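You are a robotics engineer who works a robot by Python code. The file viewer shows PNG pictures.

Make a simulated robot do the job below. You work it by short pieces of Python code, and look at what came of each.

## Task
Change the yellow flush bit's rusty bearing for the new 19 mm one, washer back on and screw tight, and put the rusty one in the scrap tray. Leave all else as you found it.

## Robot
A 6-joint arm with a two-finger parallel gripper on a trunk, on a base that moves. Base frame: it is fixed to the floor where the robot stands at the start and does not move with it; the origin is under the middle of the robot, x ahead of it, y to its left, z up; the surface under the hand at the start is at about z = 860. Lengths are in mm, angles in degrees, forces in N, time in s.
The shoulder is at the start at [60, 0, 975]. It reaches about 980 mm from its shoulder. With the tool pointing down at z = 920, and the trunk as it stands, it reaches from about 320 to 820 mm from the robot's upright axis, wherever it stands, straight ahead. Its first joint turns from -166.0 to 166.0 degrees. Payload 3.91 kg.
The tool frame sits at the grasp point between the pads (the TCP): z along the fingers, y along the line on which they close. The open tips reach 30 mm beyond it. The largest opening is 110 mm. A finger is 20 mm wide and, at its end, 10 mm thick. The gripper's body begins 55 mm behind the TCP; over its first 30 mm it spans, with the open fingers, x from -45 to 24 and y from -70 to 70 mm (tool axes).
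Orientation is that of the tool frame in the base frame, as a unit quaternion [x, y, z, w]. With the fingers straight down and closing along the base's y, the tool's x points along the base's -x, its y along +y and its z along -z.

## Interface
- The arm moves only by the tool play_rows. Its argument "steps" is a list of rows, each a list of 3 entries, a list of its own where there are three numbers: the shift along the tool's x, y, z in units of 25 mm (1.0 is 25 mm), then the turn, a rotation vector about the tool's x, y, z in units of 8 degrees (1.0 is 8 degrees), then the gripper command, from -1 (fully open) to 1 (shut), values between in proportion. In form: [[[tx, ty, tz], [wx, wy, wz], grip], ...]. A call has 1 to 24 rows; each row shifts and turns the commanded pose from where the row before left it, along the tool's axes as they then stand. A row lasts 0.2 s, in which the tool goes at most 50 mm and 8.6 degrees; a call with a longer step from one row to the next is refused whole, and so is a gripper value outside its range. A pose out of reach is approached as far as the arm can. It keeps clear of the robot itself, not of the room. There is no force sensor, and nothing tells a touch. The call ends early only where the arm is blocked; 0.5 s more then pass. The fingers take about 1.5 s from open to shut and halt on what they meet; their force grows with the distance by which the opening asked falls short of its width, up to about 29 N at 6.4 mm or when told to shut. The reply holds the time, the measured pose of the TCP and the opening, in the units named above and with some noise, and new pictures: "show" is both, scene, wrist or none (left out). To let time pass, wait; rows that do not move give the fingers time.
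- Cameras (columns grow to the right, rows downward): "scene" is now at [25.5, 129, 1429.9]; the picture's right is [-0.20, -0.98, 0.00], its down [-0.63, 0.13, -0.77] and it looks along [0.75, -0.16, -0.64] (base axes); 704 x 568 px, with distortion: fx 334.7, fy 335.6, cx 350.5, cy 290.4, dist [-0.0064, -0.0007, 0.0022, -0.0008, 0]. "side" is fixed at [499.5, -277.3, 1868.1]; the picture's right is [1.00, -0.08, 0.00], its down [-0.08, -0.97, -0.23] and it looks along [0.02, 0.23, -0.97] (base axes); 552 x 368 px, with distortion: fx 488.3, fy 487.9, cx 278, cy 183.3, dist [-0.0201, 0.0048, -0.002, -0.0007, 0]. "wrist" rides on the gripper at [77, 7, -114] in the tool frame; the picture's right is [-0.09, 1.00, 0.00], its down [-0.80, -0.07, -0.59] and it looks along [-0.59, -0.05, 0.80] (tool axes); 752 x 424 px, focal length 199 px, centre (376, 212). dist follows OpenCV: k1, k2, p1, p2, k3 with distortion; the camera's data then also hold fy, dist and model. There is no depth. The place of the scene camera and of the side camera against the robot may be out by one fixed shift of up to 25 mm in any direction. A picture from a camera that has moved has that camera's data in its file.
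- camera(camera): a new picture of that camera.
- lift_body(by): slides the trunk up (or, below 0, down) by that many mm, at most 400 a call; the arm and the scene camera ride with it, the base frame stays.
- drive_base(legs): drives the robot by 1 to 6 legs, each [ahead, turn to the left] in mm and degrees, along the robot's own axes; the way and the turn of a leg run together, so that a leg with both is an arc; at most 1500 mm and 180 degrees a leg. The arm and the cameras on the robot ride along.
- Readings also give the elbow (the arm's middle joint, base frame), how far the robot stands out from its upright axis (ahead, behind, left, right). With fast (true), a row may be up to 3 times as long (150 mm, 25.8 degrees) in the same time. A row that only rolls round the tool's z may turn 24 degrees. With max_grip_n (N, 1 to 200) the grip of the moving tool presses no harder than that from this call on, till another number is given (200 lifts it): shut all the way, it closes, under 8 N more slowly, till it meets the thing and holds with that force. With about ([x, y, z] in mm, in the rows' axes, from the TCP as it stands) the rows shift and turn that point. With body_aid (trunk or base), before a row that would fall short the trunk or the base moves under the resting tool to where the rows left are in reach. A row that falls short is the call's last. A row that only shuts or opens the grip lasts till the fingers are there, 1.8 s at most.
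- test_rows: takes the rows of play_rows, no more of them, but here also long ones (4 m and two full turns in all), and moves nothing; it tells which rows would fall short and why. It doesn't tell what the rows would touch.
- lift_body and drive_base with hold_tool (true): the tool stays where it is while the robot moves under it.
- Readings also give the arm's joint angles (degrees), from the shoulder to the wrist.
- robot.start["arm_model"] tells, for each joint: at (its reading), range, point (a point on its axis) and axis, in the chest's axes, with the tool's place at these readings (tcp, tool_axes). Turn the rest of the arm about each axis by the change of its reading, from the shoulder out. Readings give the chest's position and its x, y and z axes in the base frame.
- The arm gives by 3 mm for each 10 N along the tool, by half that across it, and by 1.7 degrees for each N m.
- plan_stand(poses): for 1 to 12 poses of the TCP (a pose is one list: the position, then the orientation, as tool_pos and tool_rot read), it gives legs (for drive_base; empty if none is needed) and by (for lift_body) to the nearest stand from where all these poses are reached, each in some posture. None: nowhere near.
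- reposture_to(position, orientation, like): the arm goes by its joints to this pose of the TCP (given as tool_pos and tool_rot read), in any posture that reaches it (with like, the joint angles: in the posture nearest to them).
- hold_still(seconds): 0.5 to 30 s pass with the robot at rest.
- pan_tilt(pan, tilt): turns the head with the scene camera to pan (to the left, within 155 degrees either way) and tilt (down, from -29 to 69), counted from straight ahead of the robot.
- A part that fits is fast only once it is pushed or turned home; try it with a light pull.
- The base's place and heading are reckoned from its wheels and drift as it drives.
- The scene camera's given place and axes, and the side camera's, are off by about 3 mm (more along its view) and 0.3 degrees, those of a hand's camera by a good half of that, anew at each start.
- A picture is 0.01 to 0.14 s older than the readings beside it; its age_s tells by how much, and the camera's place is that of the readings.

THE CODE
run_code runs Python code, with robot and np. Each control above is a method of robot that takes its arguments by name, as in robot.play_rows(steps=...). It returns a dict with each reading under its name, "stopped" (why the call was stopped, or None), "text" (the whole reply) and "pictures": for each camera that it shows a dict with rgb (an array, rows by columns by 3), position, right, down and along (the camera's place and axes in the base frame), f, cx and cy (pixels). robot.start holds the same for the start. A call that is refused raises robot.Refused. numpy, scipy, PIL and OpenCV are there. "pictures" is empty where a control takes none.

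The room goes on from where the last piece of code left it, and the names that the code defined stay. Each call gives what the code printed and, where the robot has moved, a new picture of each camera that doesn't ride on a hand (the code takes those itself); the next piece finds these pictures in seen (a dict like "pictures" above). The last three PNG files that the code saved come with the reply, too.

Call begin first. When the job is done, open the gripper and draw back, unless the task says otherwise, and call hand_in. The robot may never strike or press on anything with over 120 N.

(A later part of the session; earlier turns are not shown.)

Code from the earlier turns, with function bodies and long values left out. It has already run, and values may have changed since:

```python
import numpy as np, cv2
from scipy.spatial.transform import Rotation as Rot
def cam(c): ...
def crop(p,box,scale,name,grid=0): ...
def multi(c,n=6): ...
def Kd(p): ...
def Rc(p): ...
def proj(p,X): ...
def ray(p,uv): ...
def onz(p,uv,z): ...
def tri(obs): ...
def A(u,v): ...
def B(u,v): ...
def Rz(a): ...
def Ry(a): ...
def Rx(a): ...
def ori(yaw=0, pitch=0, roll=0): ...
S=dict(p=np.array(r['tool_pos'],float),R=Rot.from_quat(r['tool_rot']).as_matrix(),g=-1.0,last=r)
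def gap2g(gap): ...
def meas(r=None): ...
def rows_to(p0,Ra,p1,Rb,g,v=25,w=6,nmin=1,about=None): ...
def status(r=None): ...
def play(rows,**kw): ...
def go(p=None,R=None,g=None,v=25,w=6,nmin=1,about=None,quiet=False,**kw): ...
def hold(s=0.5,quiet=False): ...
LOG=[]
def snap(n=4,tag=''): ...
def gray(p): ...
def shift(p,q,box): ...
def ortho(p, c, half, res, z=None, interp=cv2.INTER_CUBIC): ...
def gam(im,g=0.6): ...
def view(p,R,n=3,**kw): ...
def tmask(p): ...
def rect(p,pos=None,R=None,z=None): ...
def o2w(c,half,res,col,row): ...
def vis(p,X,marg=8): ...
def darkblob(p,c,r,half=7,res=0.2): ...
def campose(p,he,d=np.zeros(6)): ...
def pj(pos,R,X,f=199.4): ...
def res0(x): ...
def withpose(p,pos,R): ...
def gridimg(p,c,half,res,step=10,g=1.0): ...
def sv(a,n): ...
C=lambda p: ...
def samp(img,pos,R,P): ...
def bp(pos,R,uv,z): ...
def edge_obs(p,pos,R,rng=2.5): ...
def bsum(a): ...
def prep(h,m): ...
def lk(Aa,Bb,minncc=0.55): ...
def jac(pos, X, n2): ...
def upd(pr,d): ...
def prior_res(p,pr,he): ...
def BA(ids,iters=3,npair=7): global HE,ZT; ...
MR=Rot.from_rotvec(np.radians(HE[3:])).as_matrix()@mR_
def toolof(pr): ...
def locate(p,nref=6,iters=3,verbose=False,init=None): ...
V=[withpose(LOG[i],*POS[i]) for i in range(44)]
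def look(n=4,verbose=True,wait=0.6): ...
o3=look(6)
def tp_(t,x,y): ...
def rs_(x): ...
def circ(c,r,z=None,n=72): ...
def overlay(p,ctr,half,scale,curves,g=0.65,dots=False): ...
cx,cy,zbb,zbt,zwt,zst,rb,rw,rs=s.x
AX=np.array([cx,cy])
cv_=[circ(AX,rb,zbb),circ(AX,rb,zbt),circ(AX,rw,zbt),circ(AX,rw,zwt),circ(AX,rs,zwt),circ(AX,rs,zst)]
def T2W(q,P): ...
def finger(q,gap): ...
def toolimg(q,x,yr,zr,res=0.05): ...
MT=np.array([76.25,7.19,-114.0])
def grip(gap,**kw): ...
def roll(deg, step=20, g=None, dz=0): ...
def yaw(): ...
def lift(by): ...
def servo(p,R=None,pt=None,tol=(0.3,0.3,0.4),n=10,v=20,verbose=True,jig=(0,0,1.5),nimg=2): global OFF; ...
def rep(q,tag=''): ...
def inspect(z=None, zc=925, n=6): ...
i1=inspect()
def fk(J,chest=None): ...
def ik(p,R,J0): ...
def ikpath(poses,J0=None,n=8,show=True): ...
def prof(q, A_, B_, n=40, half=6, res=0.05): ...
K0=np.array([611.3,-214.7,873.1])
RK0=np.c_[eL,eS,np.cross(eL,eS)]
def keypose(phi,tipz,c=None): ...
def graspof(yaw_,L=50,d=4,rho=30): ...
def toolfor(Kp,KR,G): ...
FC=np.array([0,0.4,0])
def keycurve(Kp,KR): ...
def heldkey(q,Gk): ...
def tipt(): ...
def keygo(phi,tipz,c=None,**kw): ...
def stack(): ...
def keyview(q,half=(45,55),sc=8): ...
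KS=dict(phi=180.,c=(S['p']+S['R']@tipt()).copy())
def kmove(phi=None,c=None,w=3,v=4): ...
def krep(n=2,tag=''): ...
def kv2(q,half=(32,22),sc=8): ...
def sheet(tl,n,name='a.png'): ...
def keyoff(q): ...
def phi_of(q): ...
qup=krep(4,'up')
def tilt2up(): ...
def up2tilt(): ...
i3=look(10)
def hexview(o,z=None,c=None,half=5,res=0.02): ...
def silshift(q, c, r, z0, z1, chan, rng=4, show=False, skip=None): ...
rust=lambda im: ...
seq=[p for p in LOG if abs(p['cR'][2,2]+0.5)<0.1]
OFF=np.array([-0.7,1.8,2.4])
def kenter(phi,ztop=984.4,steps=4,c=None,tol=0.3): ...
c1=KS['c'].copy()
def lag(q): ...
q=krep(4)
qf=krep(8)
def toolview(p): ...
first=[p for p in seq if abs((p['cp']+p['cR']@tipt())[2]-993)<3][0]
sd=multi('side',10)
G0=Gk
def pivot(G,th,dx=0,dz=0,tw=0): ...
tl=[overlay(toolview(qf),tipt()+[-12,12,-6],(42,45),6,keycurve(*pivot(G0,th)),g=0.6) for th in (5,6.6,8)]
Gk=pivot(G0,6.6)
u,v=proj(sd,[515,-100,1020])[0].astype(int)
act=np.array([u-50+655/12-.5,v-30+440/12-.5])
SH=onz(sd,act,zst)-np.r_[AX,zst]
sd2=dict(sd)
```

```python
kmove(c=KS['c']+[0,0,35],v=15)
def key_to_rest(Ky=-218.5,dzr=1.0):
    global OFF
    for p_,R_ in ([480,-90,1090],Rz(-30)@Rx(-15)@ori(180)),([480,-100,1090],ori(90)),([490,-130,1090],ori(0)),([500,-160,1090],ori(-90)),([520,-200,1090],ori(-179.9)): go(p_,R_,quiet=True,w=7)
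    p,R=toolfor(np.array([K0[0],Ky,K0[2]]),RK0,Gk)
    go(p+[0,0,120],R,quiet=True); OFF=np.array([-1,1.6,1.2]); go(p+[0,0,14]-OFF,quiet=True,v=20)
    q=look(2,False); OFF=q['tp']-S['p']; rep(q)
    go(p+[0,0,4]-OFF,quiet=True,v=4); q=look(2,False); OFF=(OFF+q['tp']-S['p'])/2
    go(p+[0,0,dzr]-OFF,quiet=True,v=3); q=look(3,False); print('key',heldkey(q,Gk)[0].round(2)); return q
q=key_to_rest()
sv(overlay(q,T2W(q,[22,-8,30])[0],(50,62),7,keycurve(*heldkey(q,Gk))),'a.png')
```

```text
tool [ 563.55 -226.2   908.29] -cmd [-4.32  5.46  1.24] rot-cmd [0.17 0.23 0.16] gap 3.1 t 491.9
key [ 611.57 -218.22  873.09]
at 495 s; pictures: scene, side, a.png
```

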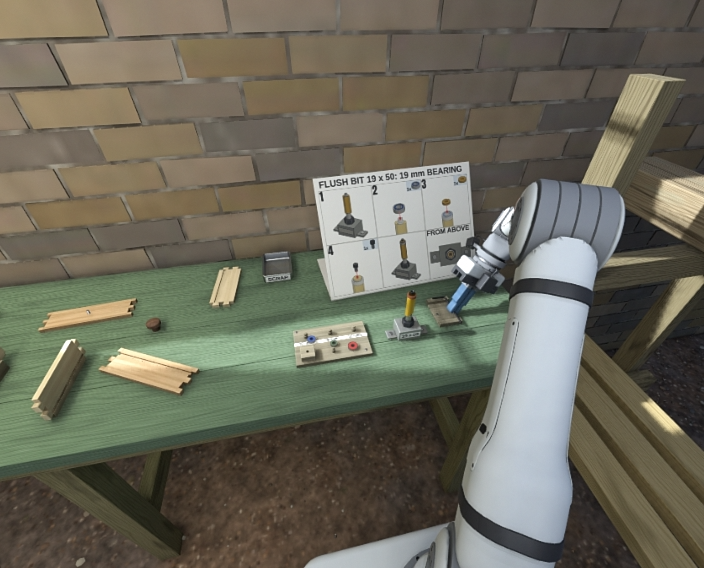

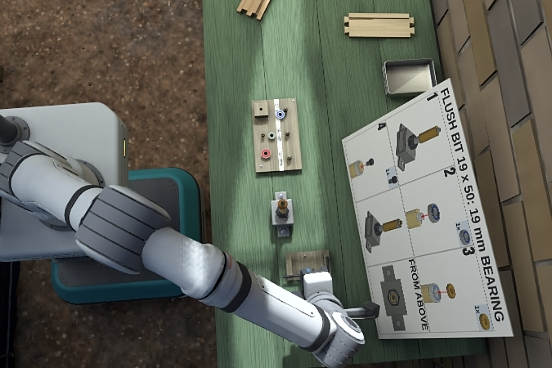

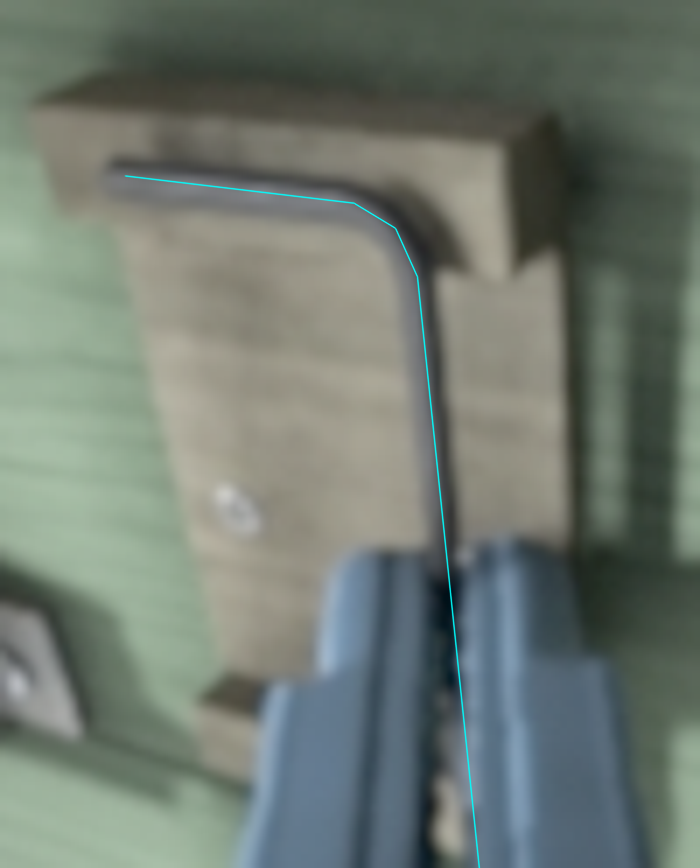

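```python
def resync():
    global OFF
    S['p']=S['p']+OFF; OFF=np.zeros(3)
grip(9); q=look(3,False); go(S['p']-S['R'][:,2]*12,quiet=True,v=4); q2=look(3,False); OFF=q2['tp']-S['p']; resync()
go(S['p']-S['R'][:,2]*60,quiet=True); go([560,-240,1040],ori(-179.9),quiet=True); go([560,-220,1040],ori(-90),quiet=True); go([585,-215,1040],ori(0),quiet=True)
go([590,-215,930],quiet=True); kq=look(4)
sv(gridimg(kq,[566,-205,872.9],(56,32),0.14,10,0.7),'b.png')
OFF=kq['tp']-S['p']; resync()
i4=inspect(zc=922,n=10); print(i4['position'])
sv(np.hstack([hexview(o) for o in (i1,i3,i4)]),'a.png')
```

```text
tool [ 589.71 -215.98  930.67] -cmd [-0.29 -0.98  0.67] -meas [-1.1  0.  -1.6] rot-cmd [0.06 0.17 0.04] sd [0.09 0.1  0.09] n 930 13 gap 8.3
[ 521.02044893  -84.73822007 1035.82091629]
at 513 s; pictures: scene, side, b.png, a.png
```

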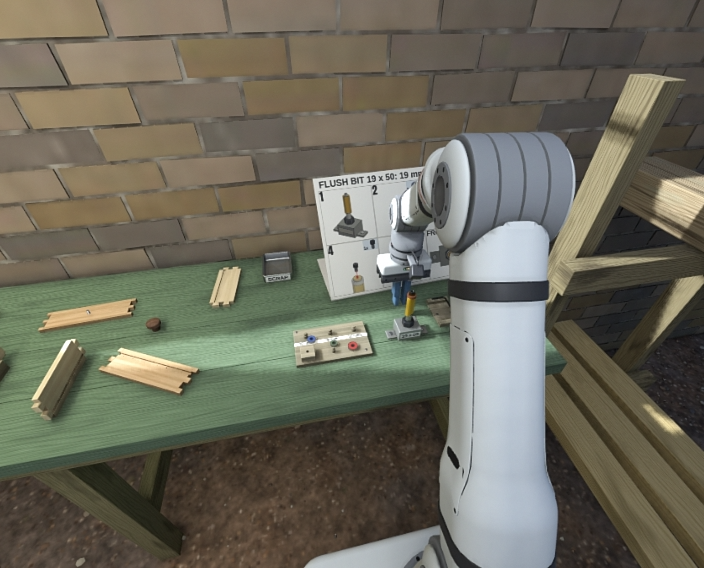

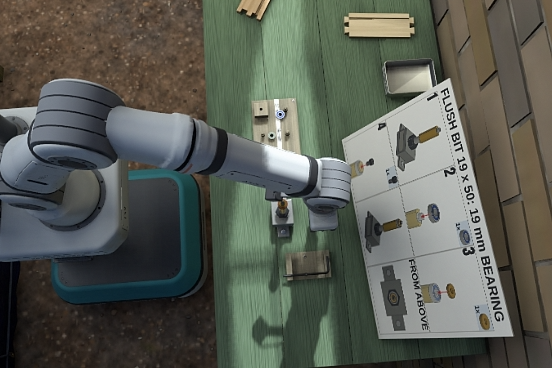

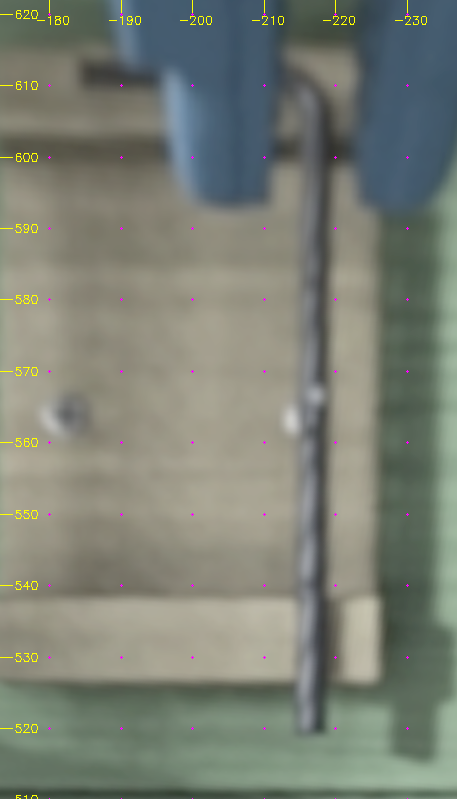

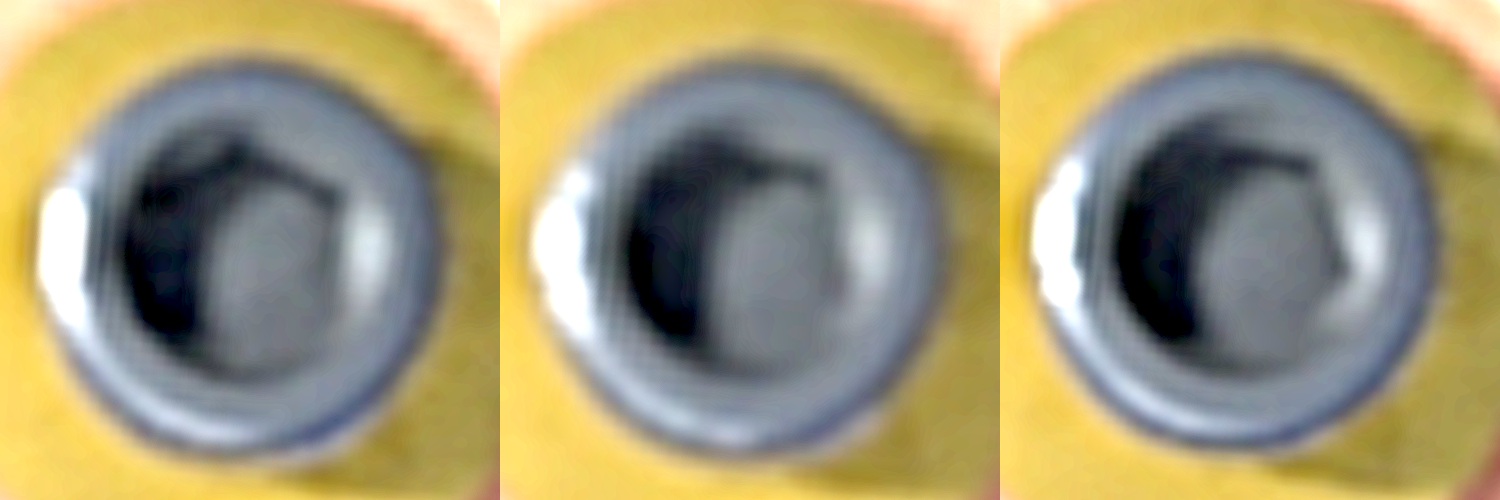

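```python
def over_bit(yw,z,gap=None):
    go([S['p'][0],S['p'][1],max(S['p'][2],1035)],quiet=True)
    if gap is not None: grip(gap)
    R=ori(yw); go(np.r_[AX,1035]-R@FC-OFF,R,quiet=True,w=8); go(np.r_[AX,z+6]-R@FC-OFF,quiet=True)
    return servo(np.r_[AX,z],R,pt=FC,v=4,tol=(0.35,0.35,0.35))
q=over_bit(19,1010.5,16); resync()
print(grip(0)); q=look(2,False); rep(q,'closed')
for a in (2,2,2,4,5,5,10,10):
    roll(a,5); q=look(1,False); rep(q,f'yaw {yaw():.0f}')
grip(16); q=look(2,False); rep(q,'open')
i5=inspect(zc=922,n=10)
sv(np.hstack([hexview(o) for o in (i1,i4,i5)]),'a.png')
```

```text
servo 1 err [-0.33  0.12  0.01] off [ 0.67 -0.7   0.08] rot [-0.01  0.   -0.18] sd [0.11 0.12 0.08] gap 16.5
6.9
closed tool [ 527.66  -89.55 1010.26] -cmd [ 0.15 -0.42 -0.22] rot-cmd [-0.06 -0.   -0.18] gap 6.9 t 520.7
yaw 21 tool [ 527.85  -89.61 1010.28] -cmd [ 0.34 -0.48 -0.2 ] rot-cmd [-0.2   0.08 -0.17] gap 6.9 t 521.8
yaw 23 tool [ 527.76  -89.41 1010.23] -cmd [ 0.25 -0.28 -0.26] rot-cmd [-0.39  0.05 -0.18] gap 6.9 t 522.8
yaw 25 tool [ 527.71  -89.43 1010.2 ] -cmd [ 0.2  -0.3  -0.29] rot-cmd [-0.05  0.01 -0.21] gap 6.9 t 523.8
yaw 29 tool [ 527.92  -89.56 1010.17] -cmd [ 0.41 -0.43 -0.31] rot-cmd [-0.22  0.11 -0.22] gap 6.9 t 524.8
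yaw 34 tool [ 527.57  -89.64 1010.14] -cmd [ 0.05 -0.5  -0.35] rot-cmd [ 0.06 -0.16 -0.16] gap 6.9 t 526.0
yaw 39 tool [ 527.81  -89.47 1010.11] -cmd [ 0.3  -0.33 -0.38] rot-cmd [-0.16  0.1  -0.05] gap 6.9 t 527.1
yaw 49 tool [ 527.85  -89.55 1010.07] -cmd [ 0.34 -0.42 -0.41] rot-cmd [-0.15 -0.18  0.08] gap 6.9 t 528.4
yaw 59 tool [ 527.9   -89.67 1010.12] -cmd [ 0.39 -0.54 -0.37] rot-cmd [ 0.05  0.03 -0.15] gap 6.9 t 529.6
open tool [ 527.47  -88.84 1009.65] -cmd [-0.04  0.29 -0.83] rot-cmd [ 0.06  0.   -0.15] gap 16.1 t 530.9
at 536 s; pictures: scene, side, a.png
```

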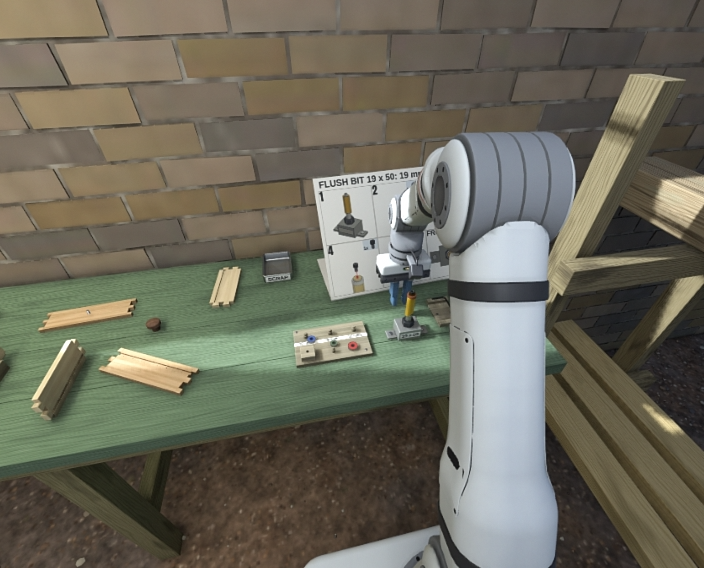

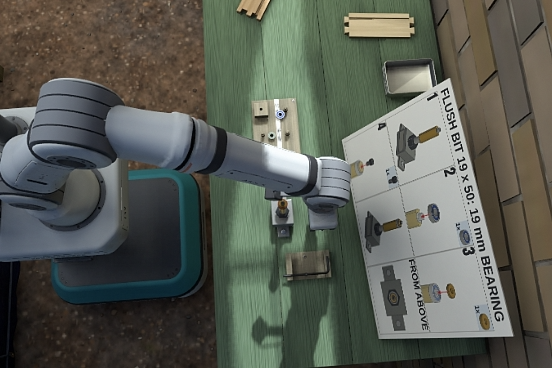

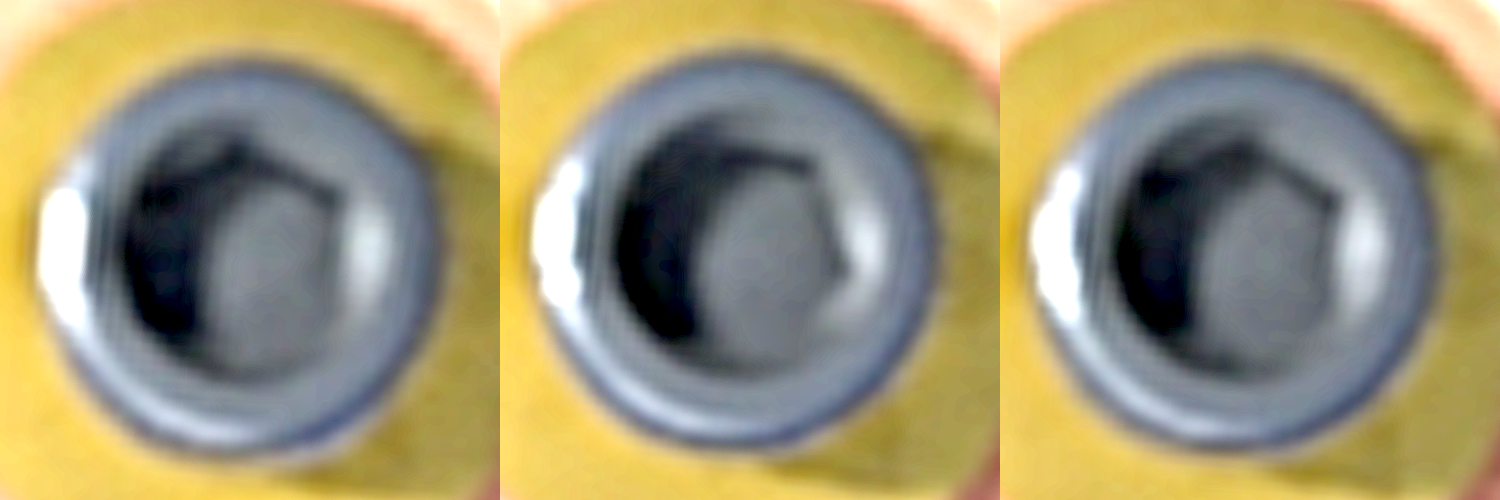

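```python
FC=np.array([0,0.55,0])
def setyaw(a,step=22):
    # roll to the tracked yaw a (unwrapped), the long way if need be
    d=a-S['yaw']; S['yaw']=a
    if abs(d)>1e-6: roll(d,step)
def spin(deg,dz=0,step=15):
    S['yaw']+=deg; roll(deg,step,dz=dz)
q=over_bit(0,1010.5,16); resync(); S['yaw']=0.
setyaw(-123); q=servo(np.r_[AX,1010.6],pt=FC*0.5,tol=(0.45,0.45,0.35)); resync()
print(grip(0)); q=look(2,False); rep(q,'closed')
for k in range(4):
    spin(70,0.15); q=look(1,False); rep(q,f"yaw {S['yaw']:.0f}")
grip(16); q=look(2,False); rep(q,'open')
go(S['p']+[0,0,25],quiet=True); setyaw(0)
go([592,-135,1035],quiet=True); go([592,-135,925],quiet=True); o4=look(6)
sv(np.hstack([overlay(o,[cx,cy,980],(62,55),6,cv_,dots=True) for o in (o3,o4)]),'a.png')
```

```text
servo 9 err [ 0.25 -0.67 -0.08] off [-0.16  0.67 -0.39] rot [0.03 0.37 0.18] sd [0.12 0.11 0.08] gap 16.1
servo 1 err [-0.41 -0.15 -0.28] off [-0.45 -0.09  0.05] rot [0.23 0.41 0.17] sd [0.12 0.14 0.08] gap 16.1
6.7
closed tool [ 527.63  -89.3  1010.28] -cmd [ 0.25 -0.45 -0.19] rot-cmd [0.15 0.29 0.17] gap 6.7 t 557.0
yaw -53 tool [ 527.76  -89.25 1010.72] -cmd [ 0.37 -0.39  0.1 ] rot-cmd [-0.09  0.36 -0.13] gap 6.7 t 559.0
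yaw 17 tool [ 527.73  -89.57 1010.72] -cmd [ 0.34 -0.71 -0.05] rot-cmd [0.02 0.3  0.25] gap 6.7 t 561.0
yaw 87 tool [ 528.1   -89.55 1010.54] -cmd [ 0.71 -0.7  -0.38] rot-cmd [-0.14  0.43  0.36] gap 6.7 t 563.0
yaw 157 tool [ 527.74  -89.52 1011.11] -cmd [ 0.36 -0.66  0.04] rot-cmd [0.18 0.41 0.43] gap 6.7 t 565.0
open tool [ 527.25  -89.05 1010.63] -cmd [-0.14 -0.19 -0.44] rot-cmd [ 0.2   0.45 -0.07] gap 15.5 t 566.6
tool [ 592.71 -134.63  924.6 ] -cmd [ 0.71  0.37 -0.4 ] -meas [ 0.2  0.1 -2. ] rot-cmd [0.23 0.25 0.12] sd [0.08 0.11 0.08] n 981 21 gap 15.5
at 573 s; pictures: scene, side, a.png
```

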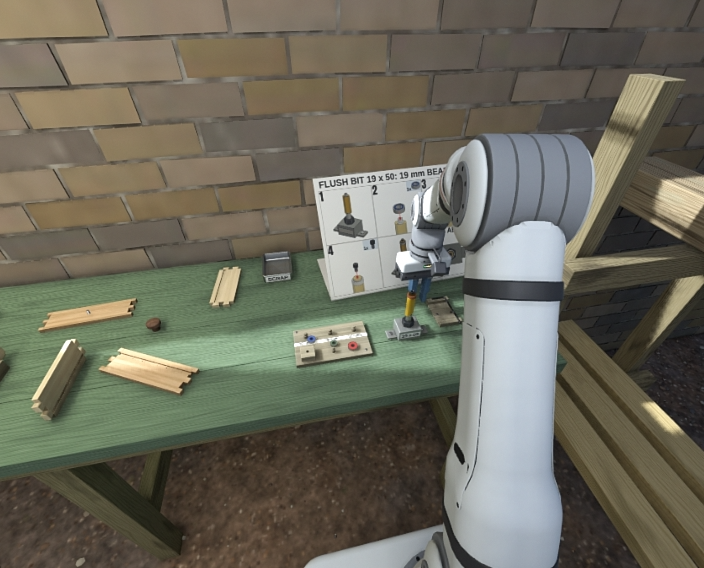

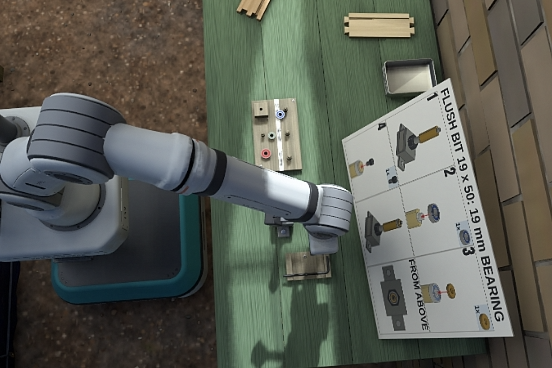

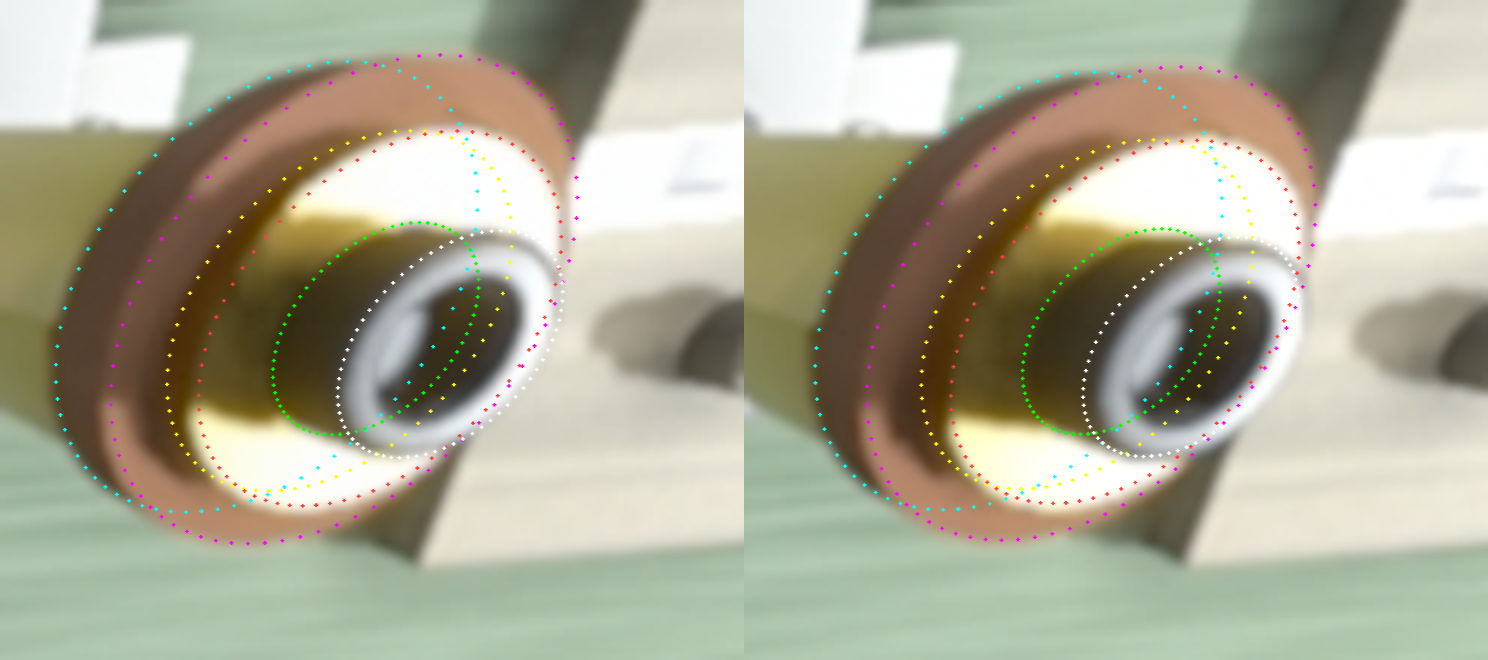

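```python
def resyncR(n=3):
    E=[Rot.from_matrix(q['tR']@q['cR'].T).as_rotvec() for q in n] ; S['R']=Rot.from_rotvec(np.mean(E,0)).as_matrix()@S['R']
S['R']=Rot.from_rotvec(np.radians([0.1,0.33,0.1])).as_matrix()@S['R']
TURN=337.   # degrees the screw stands from its tight start
def headz(): return zst+0.8*TURN/360
def stroke(deg,y0,pull=0,verbose=True):
    global TURN
    setyaw(y0); q=servo(np.r_[AX,headz()+26.0],pt=FC*0.6,tol=(0.5,0.5,0.4),n=5,verbose=False); resync()
    g=grip(0); qa=look(1,False)
    spin(deg,0.8*deg/360,step=15); qb=look(1,False); TURN+=deg
    s=f"TURN {TURN:.0f} gap {g} {qb['gap']} z {qa['tp'][2]:.2f}->{qb['tp'][2]:.2f} xy {(qb['tp'][:2]-AX).round(2)} rot {np.degrees(Rot.from_matrix(qb['tR']@qb['cR'].T).as_rotvec()).round(2)}"
    rise=0
    if pull:
        go(S['p']+[0,0,pull],quiet=True); qc=look(1,False); rise=qc['tp'][2]-qb['tp'][2]; s+=f" pull rise {rise:.2f} gap {qc['gap']}"
    if verbose: print(s)
    return rise
q=over_bit(0,headz()+26.5,15); resync(); S['yaw']=0.
free=False
for k in range(3):
    y0=-150+((TURN+150+10)%60)-10
    rise=stroke(300 if y0<=-140 else 155-y0,y0,pull=2.0)
    if rise>1.2: free=True; break
    go(S['p']-[0,0,2.0],quiet=True); grip(15)
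print(free)
```

```text
servo 9 err [-0.15 -0.04 -0.3 ] off [ 0.39 -0.42 -0.89] rot [ 0.02 -0.07  0.11] sd [0.12 0.11 0.08] gap 15.5
TURN 637 gap 6.9 6.9 z 1010.78->1011.55 xy [ 0.25 -0.68] rot [ 0.01 -0.19 -0.05] pull rise 0.00 gap 6.9
TURN 937 gap 6.9 6.9 z 1011.22->1012.02 xy [ 0.38 -0.69] rot [-0.01 -0.01  0.04] pull rise 0.01 gap 6.9
TURN 1237 gap 6.7 6.7 z 1012.08->1012.96 xy [-0.32 -0.37] rot [-0.09 -0.05  0.17] pull rise -0.01 gap 6.7
False
at 627 s; pictures: scene, side
```

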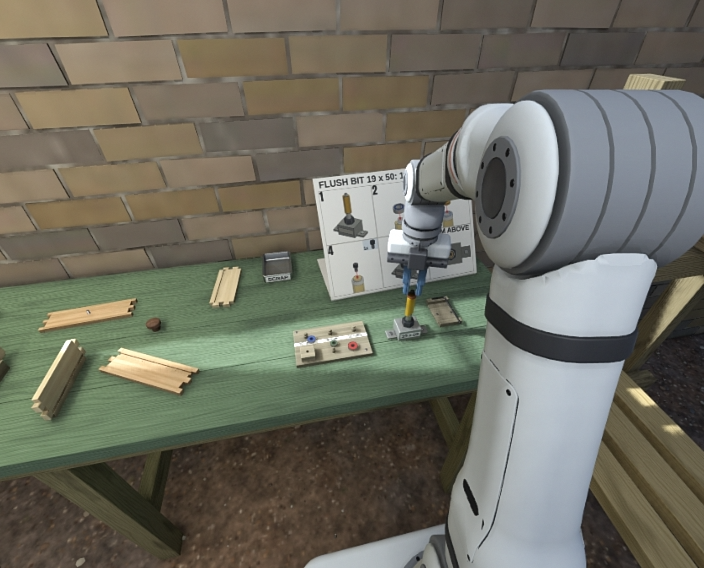

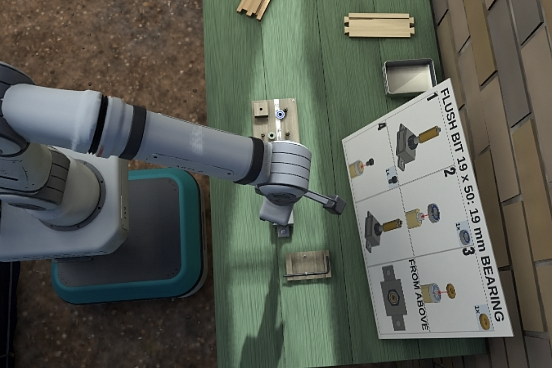

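```python
def stroke2(pull=1.8):
    global TURN
    y0=-150+((TURN+150+10)%60)-10
    setyaw(y0); q=servo(np.r_[AX,headz()+26.2],pt=FC*0.6,tol=(0.5,0.5,0.4),n=5,verbose=False); resync()
    g=grip(0); qa=look(1,False); go(S['p']+[0,0,pull],quiet=True); zs=[]; z0=qa['tp'][2]
    for k in range(4):
        spin(75,0.8*75/360); TURN+=75; qb=look(1,False); zs.append(round(float(qb['tp'][2]-z0),2))
        if zs[-1]-0.8*75*(k+1)/360>1.0: print(TURN,g,z0.round(2),zs,'FREE'); return True
    print(TURN,g,qb['gap'],z0.round(2),zs)
    go(S['p']-[0,0,pull],quiet=True); grip(15); return False
for k in range(4):
    free=stroke2()
    if free: break
q=look(4); sv(overlay(q,[AX[0],AX[1],984],(30,36),10,[]),'a.png')
```

```text
1537.0 6.4 6.5 1013.57 [0.41, 0.86, 0.58, 1.3]
1837.0 6.2 6.2 1014.74 [0.38, 0.69, 0.49, 1.01]
1912.0 6.7 1014.05 [1.52] FREE
tool [ 527.87  -88.47 1015.57] -cmd [ 0.24  0.2  -1.07] -meas [ 0.1  0.2 -0.4] rot-cmd [-0.11 -0.04 -0.04] sd [0.13 0.14 0.07] n 856 9 gap 6.7
at 672 s; pictures: scene, side, a.png
```

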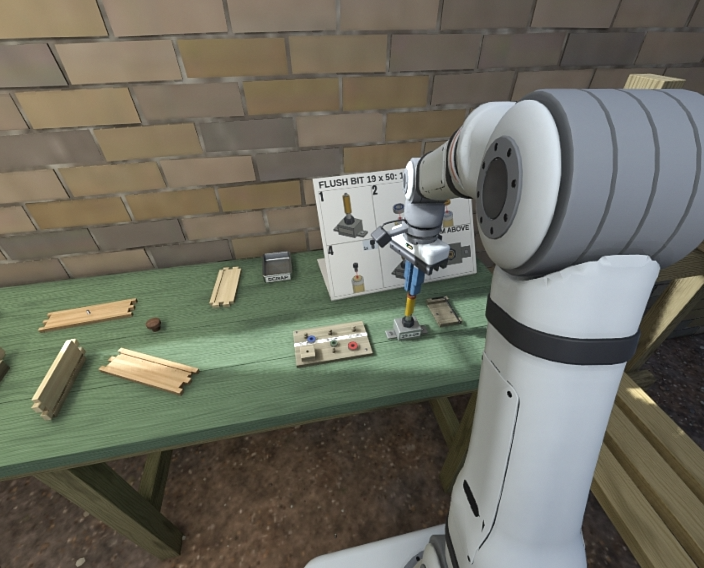

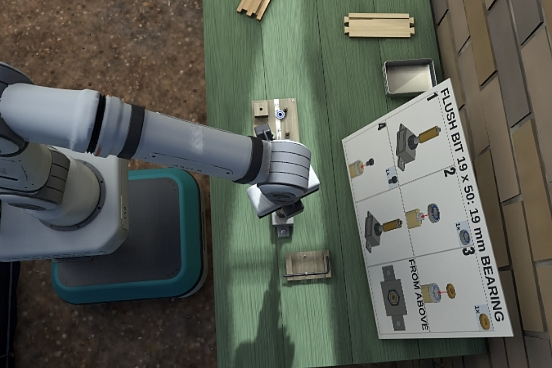

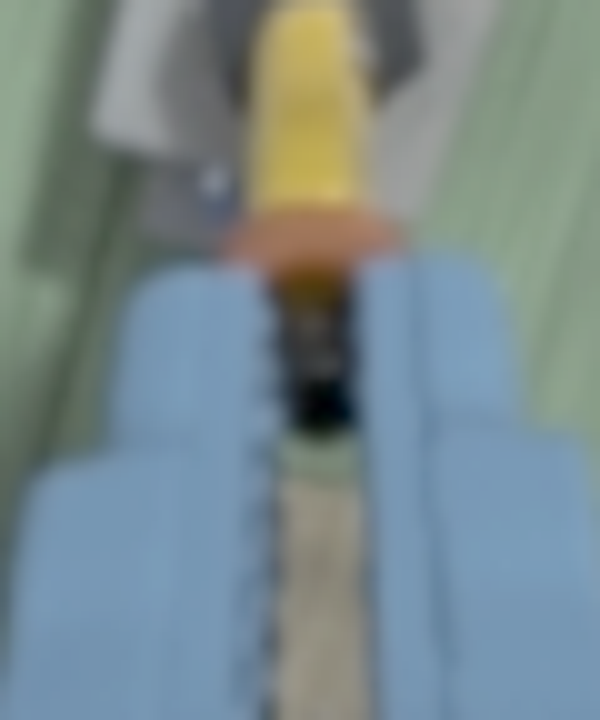

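```python
qs=q; tl=[overlay(q,T2W(q,[0,0,34])[0],(24,30),9,[])]
for dz in (1.5,1.5,2,3,4):
    go(S['p']+[0,0,dz],quiet=True,v=2); q=look(3,False); rep(q); tl.append(overlay(q,T2W(q,[0,0,34])[0],(24,30),9,[]))
    if (q['tp']-S['p'])[2]<-2.2 or q['gap']<5.5: break
sheet(tl,3)
```

```text
tool [ 527.55  -88.25 1017.33] -cmd [-0.08  0.43 -0.8 ] rot-cmd [-0.15 -0.19 -0.05] gap 6.7 t 673.2
 tool [ 527.61  -89.37 1019.07] -cmd [-0.02 -0.69 -0.56] rot-cmd [-0.14 -0.15 -0.05] gap 6.7 t 674.3
 tool [ 527.84  -89.49 1020.9 ] -cmd [ 0.21 -0.81 -0.73] rot-cmd [-0.1  -0.11 -0.04] gap 6.7 t 675.4
 tool [ 526.9   -89.16 1024.06] -cmd [-0.73 -0.48 -0.58] rot-cmd [-0.13 -0.16 -0.05] gap 6.7 t 676.8
 tool [ 527.37  -89.05 1028.14] -cmd [-0.26 -0.38 -0.49] rot-cmd [-0.13 -0.15 -0.05] gap 6.7 t 678.2
at 678 s; pictures: scene, side, a.png
```

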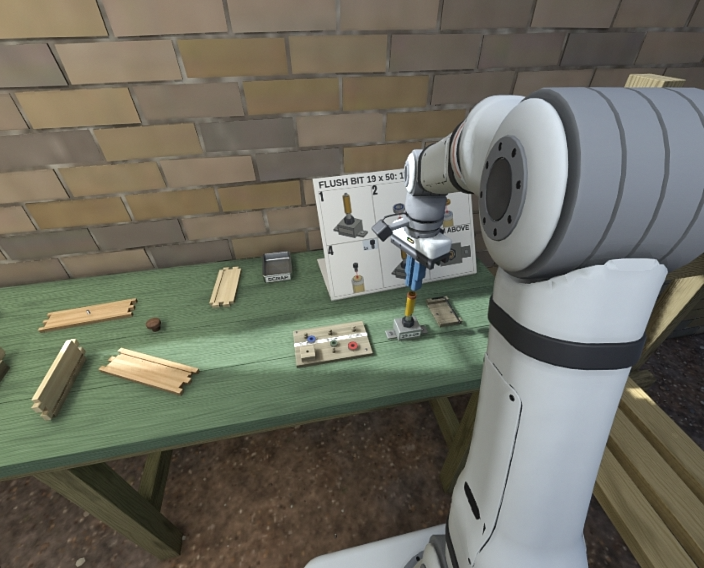

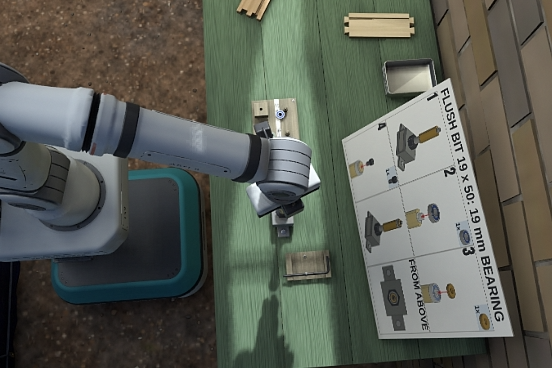

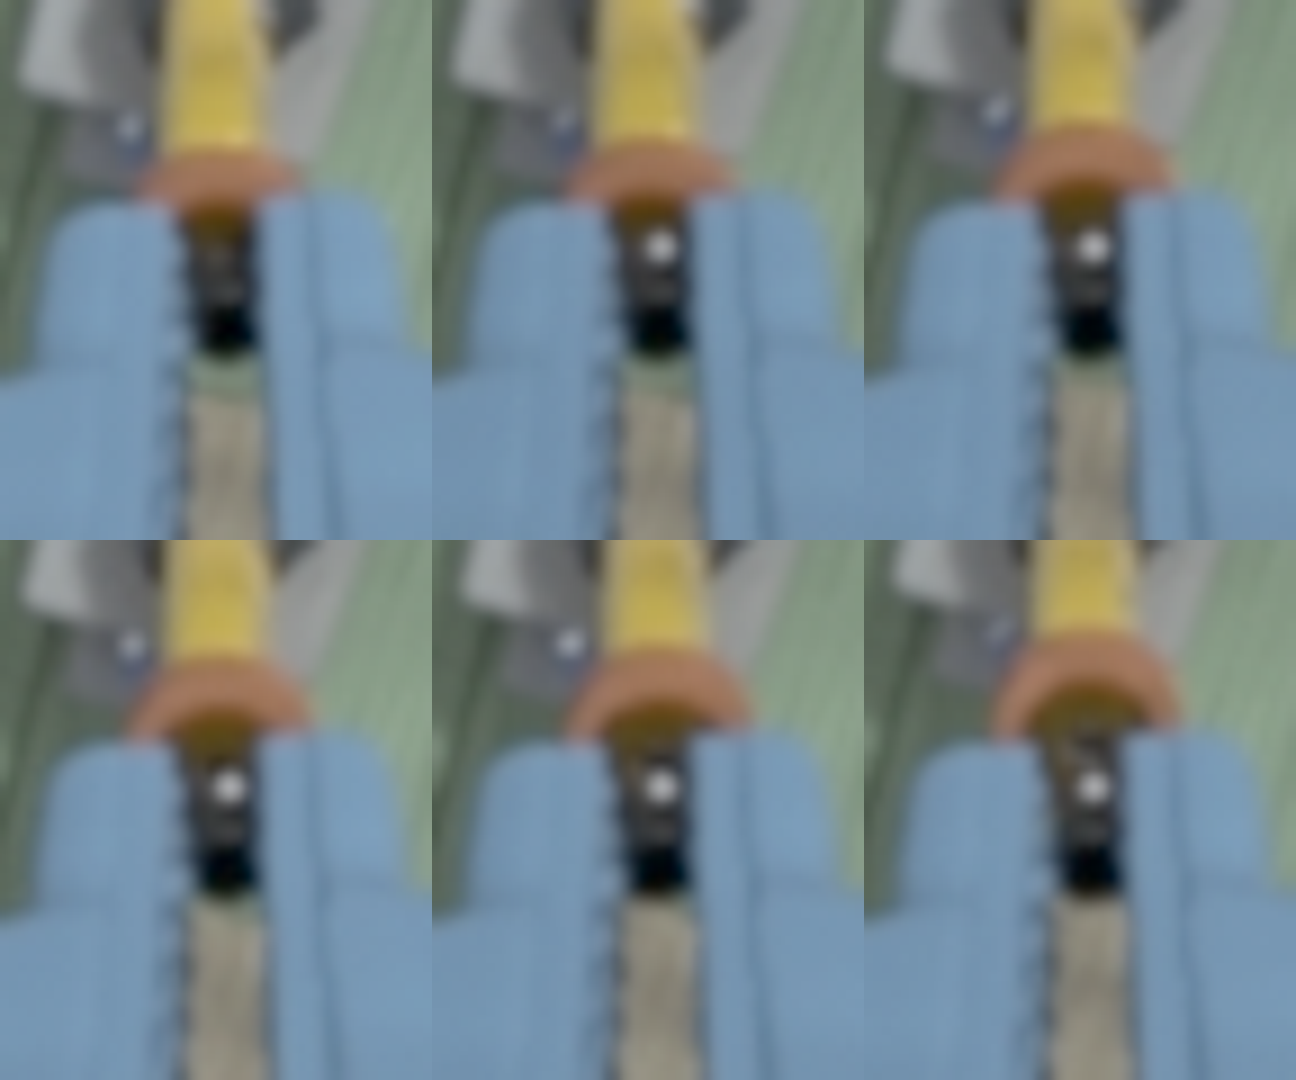

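```python
cl=[p for p in LOG if p['gap']<7.5][-8]; qa=locate(cl); print(qa['tp'],qa['gap'])
SCR=qa['tR'].T@(np.r_[AX,headz()-0.8*75/360]-qa['tp']); print('head top in tool',SCR)
go(S['p']+[0,0,15],quiet=True); setyaw(0)
for k,(c,r_) in {'hole':(np.array([500.2,141.6,882]),2.8),'blue':(np.array([541,129.5,874.]),3.5),'green':(np.array([519.2,82.9,874.]),3.5),'red':(np.array([503.5,43.3,874.]),3.5)}.items():
    ob=[]
    for i in [0,11]+list(range(32,44)):
        if vis(V[i],c,12):
            X,s=darkblob(V[i],c,r_,half=12)
            if s>12: ob.append((V[i],proj(V[i],X)[0]))
    X,e=tri(ob); print(k,X.round(2),len(ob),np.std(e).round(2))
go([560,120,1040],quiet=True); go([565,135,930],quiet=True); h1=look(6)
go([560,75,925],quiet=True); h2=look(6)
go([560,20,925],quiet=True); h3=look(6)
sv(np.hstack([gridimg(q,[525,110,z],(45,50),0.18,10) for q,z in ((h1,882),(h2,882),(h3,882))]),'a.png')
sv(np.hstack([overlay(q,T2W(q,[0,0,34])[0],(20,26),12,[T2W(q,circ(SCR,4.25,SCR[2],24)),T2W(q,circ(SCR,2.5,SCR[2]+12.7,24))],dots=True) for q in (h1,h2,h3)]),'b.png')
```

```text
[ 527.87253754  -88.52454657 1014.04714783] 6.7
head top in tool [-0.38290713  0.2258408  25.6758098 ]
hole [500.29 141.53 882.13] 14 0.1
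blue [541.37 129.62 873.46] 13 0.22
green [519.39  83.09 874.5 ] 14 0.65
red [503.42  43.72 874.4 ] 14 0.52
tool [566.07 134.57 929.48] -cmd [ 1.07 -0.43 -0.52] -meas [-0.7  0.5 -1.2] rot-cmd [ 0.2  -0.2  -0.17] sd [0.08 0.09 0.07] n 1029 28 gap 6.7
tool [560.51  73.98 924.31] -cmd [ 0.51 -1.02 -0.69] -meas [-0.6 -0.4 -1.2] rot-cmd [-0.13 -0.18 -0.16] sd [0.08 0.09 0.06] n 1063 29 gap 6.7
tool [561.18  19.75 924.74] -cmd [ 1.18 -0.25 -0.26] -meas [-0.8 -0.5 -1.1] rot-cmd [-0.14 -0.11 -0.16] sd [0.08 0.09 0.07] n 912 29 gap 6.7
at 687 s; pictures: scene, side, a.png, b.png
```

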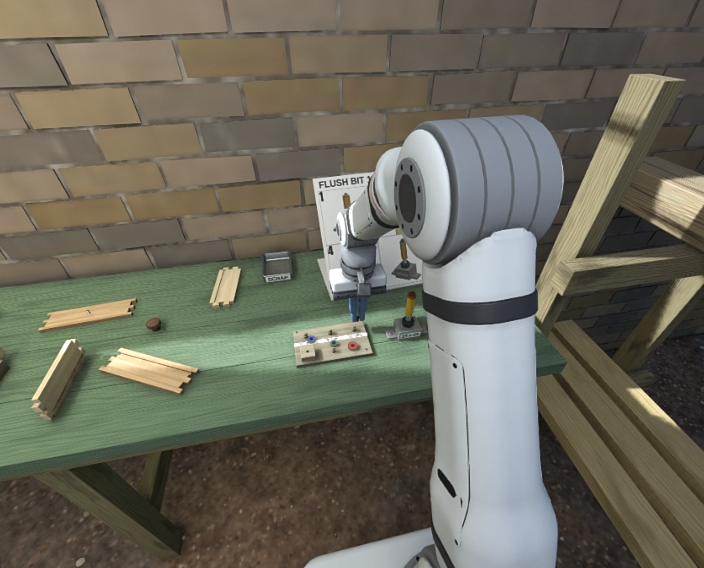

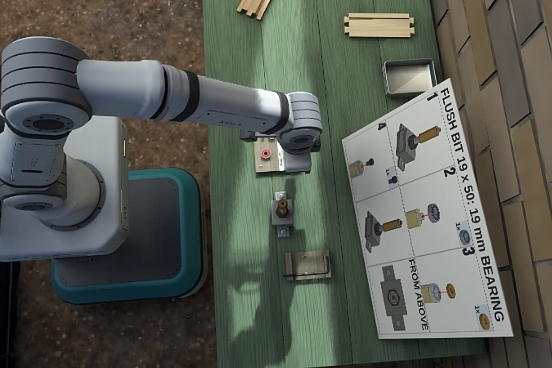

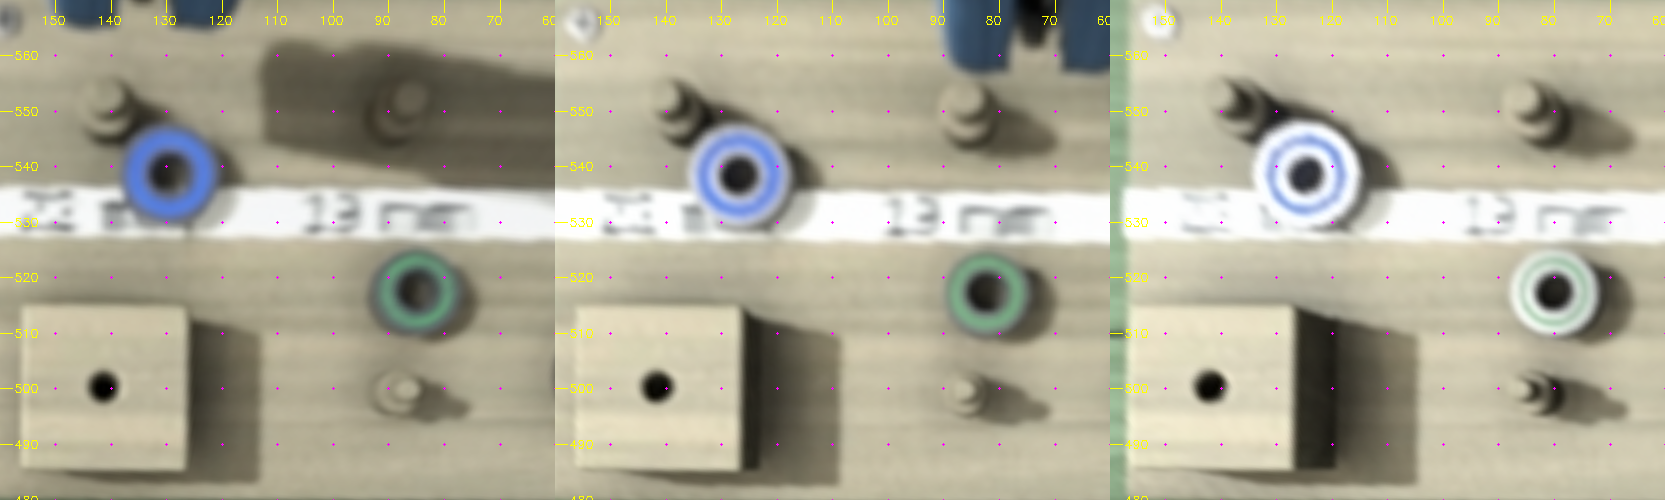

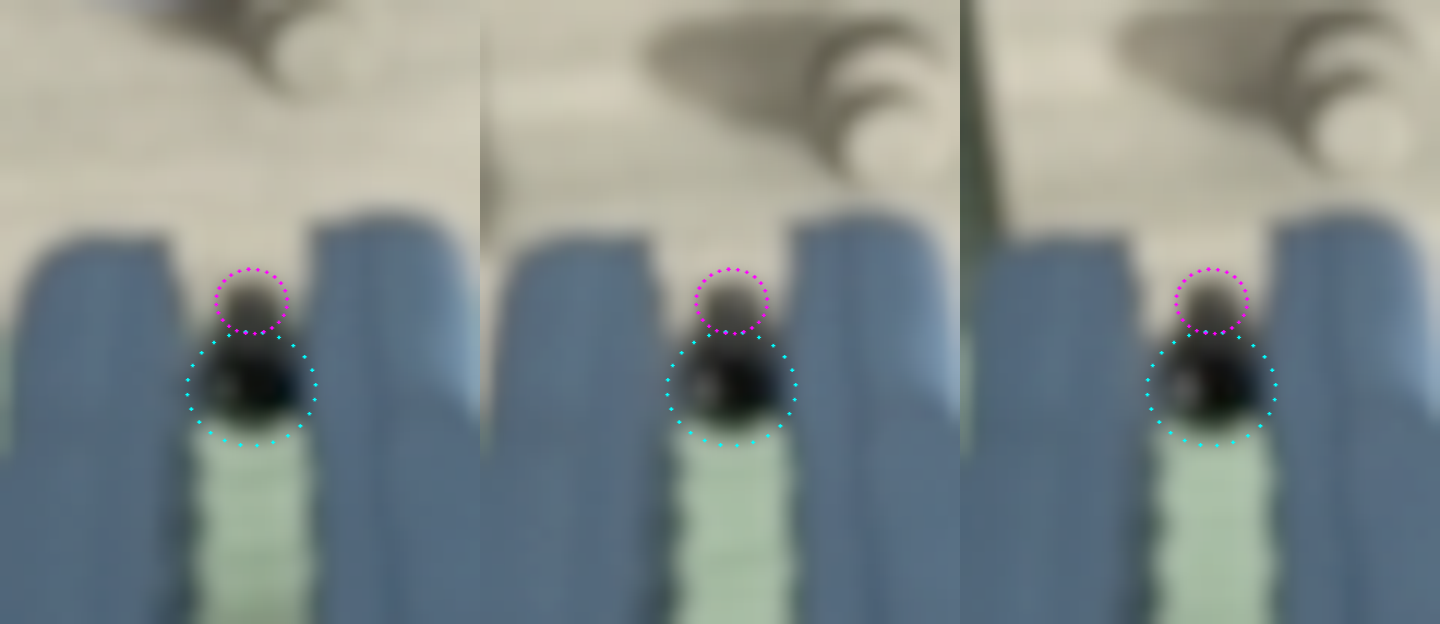

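```python
c1_=[p for p in LOG if 6.5<p['gap']<7.5 and abs(p['cR'][2,2]+1)<0.01]
tl=[]
for p in (c1_[0],c1_[5],c1_[10],cl,qs,h2):
    q=locate(p); i=[k for k,x in enumerate(LOG) if x['rgb'] is p['rgb']][0]
    if p is cl: c=SCR
    elif p is qs or p is h2: c=SCR
    else: c=q['tR'].T@(np.r_[AX,zst+0.05]-q['tp'])
    print(i,c.round(2))
    tv=toolview(p); tl.append(overlay(tv,[0,0,32],(14,20),18,[circ(c,4.0,c[2],24),circ(c,4.0,c[2]+4.6,24)],g=0.5,dots=True))
sheet(tl,3)
```

```text
160 [ 0.14  0.5  26.51]
290 [-0.21  0.57 25.92]
295 [-0.39  0.51 25.8 ]
361 [-0.38  0.23 25.68]
363 [-0.38  0.23 25.68]
370 [-0.38  0.23 25.68]
at 687 s; pictures: a.png
```

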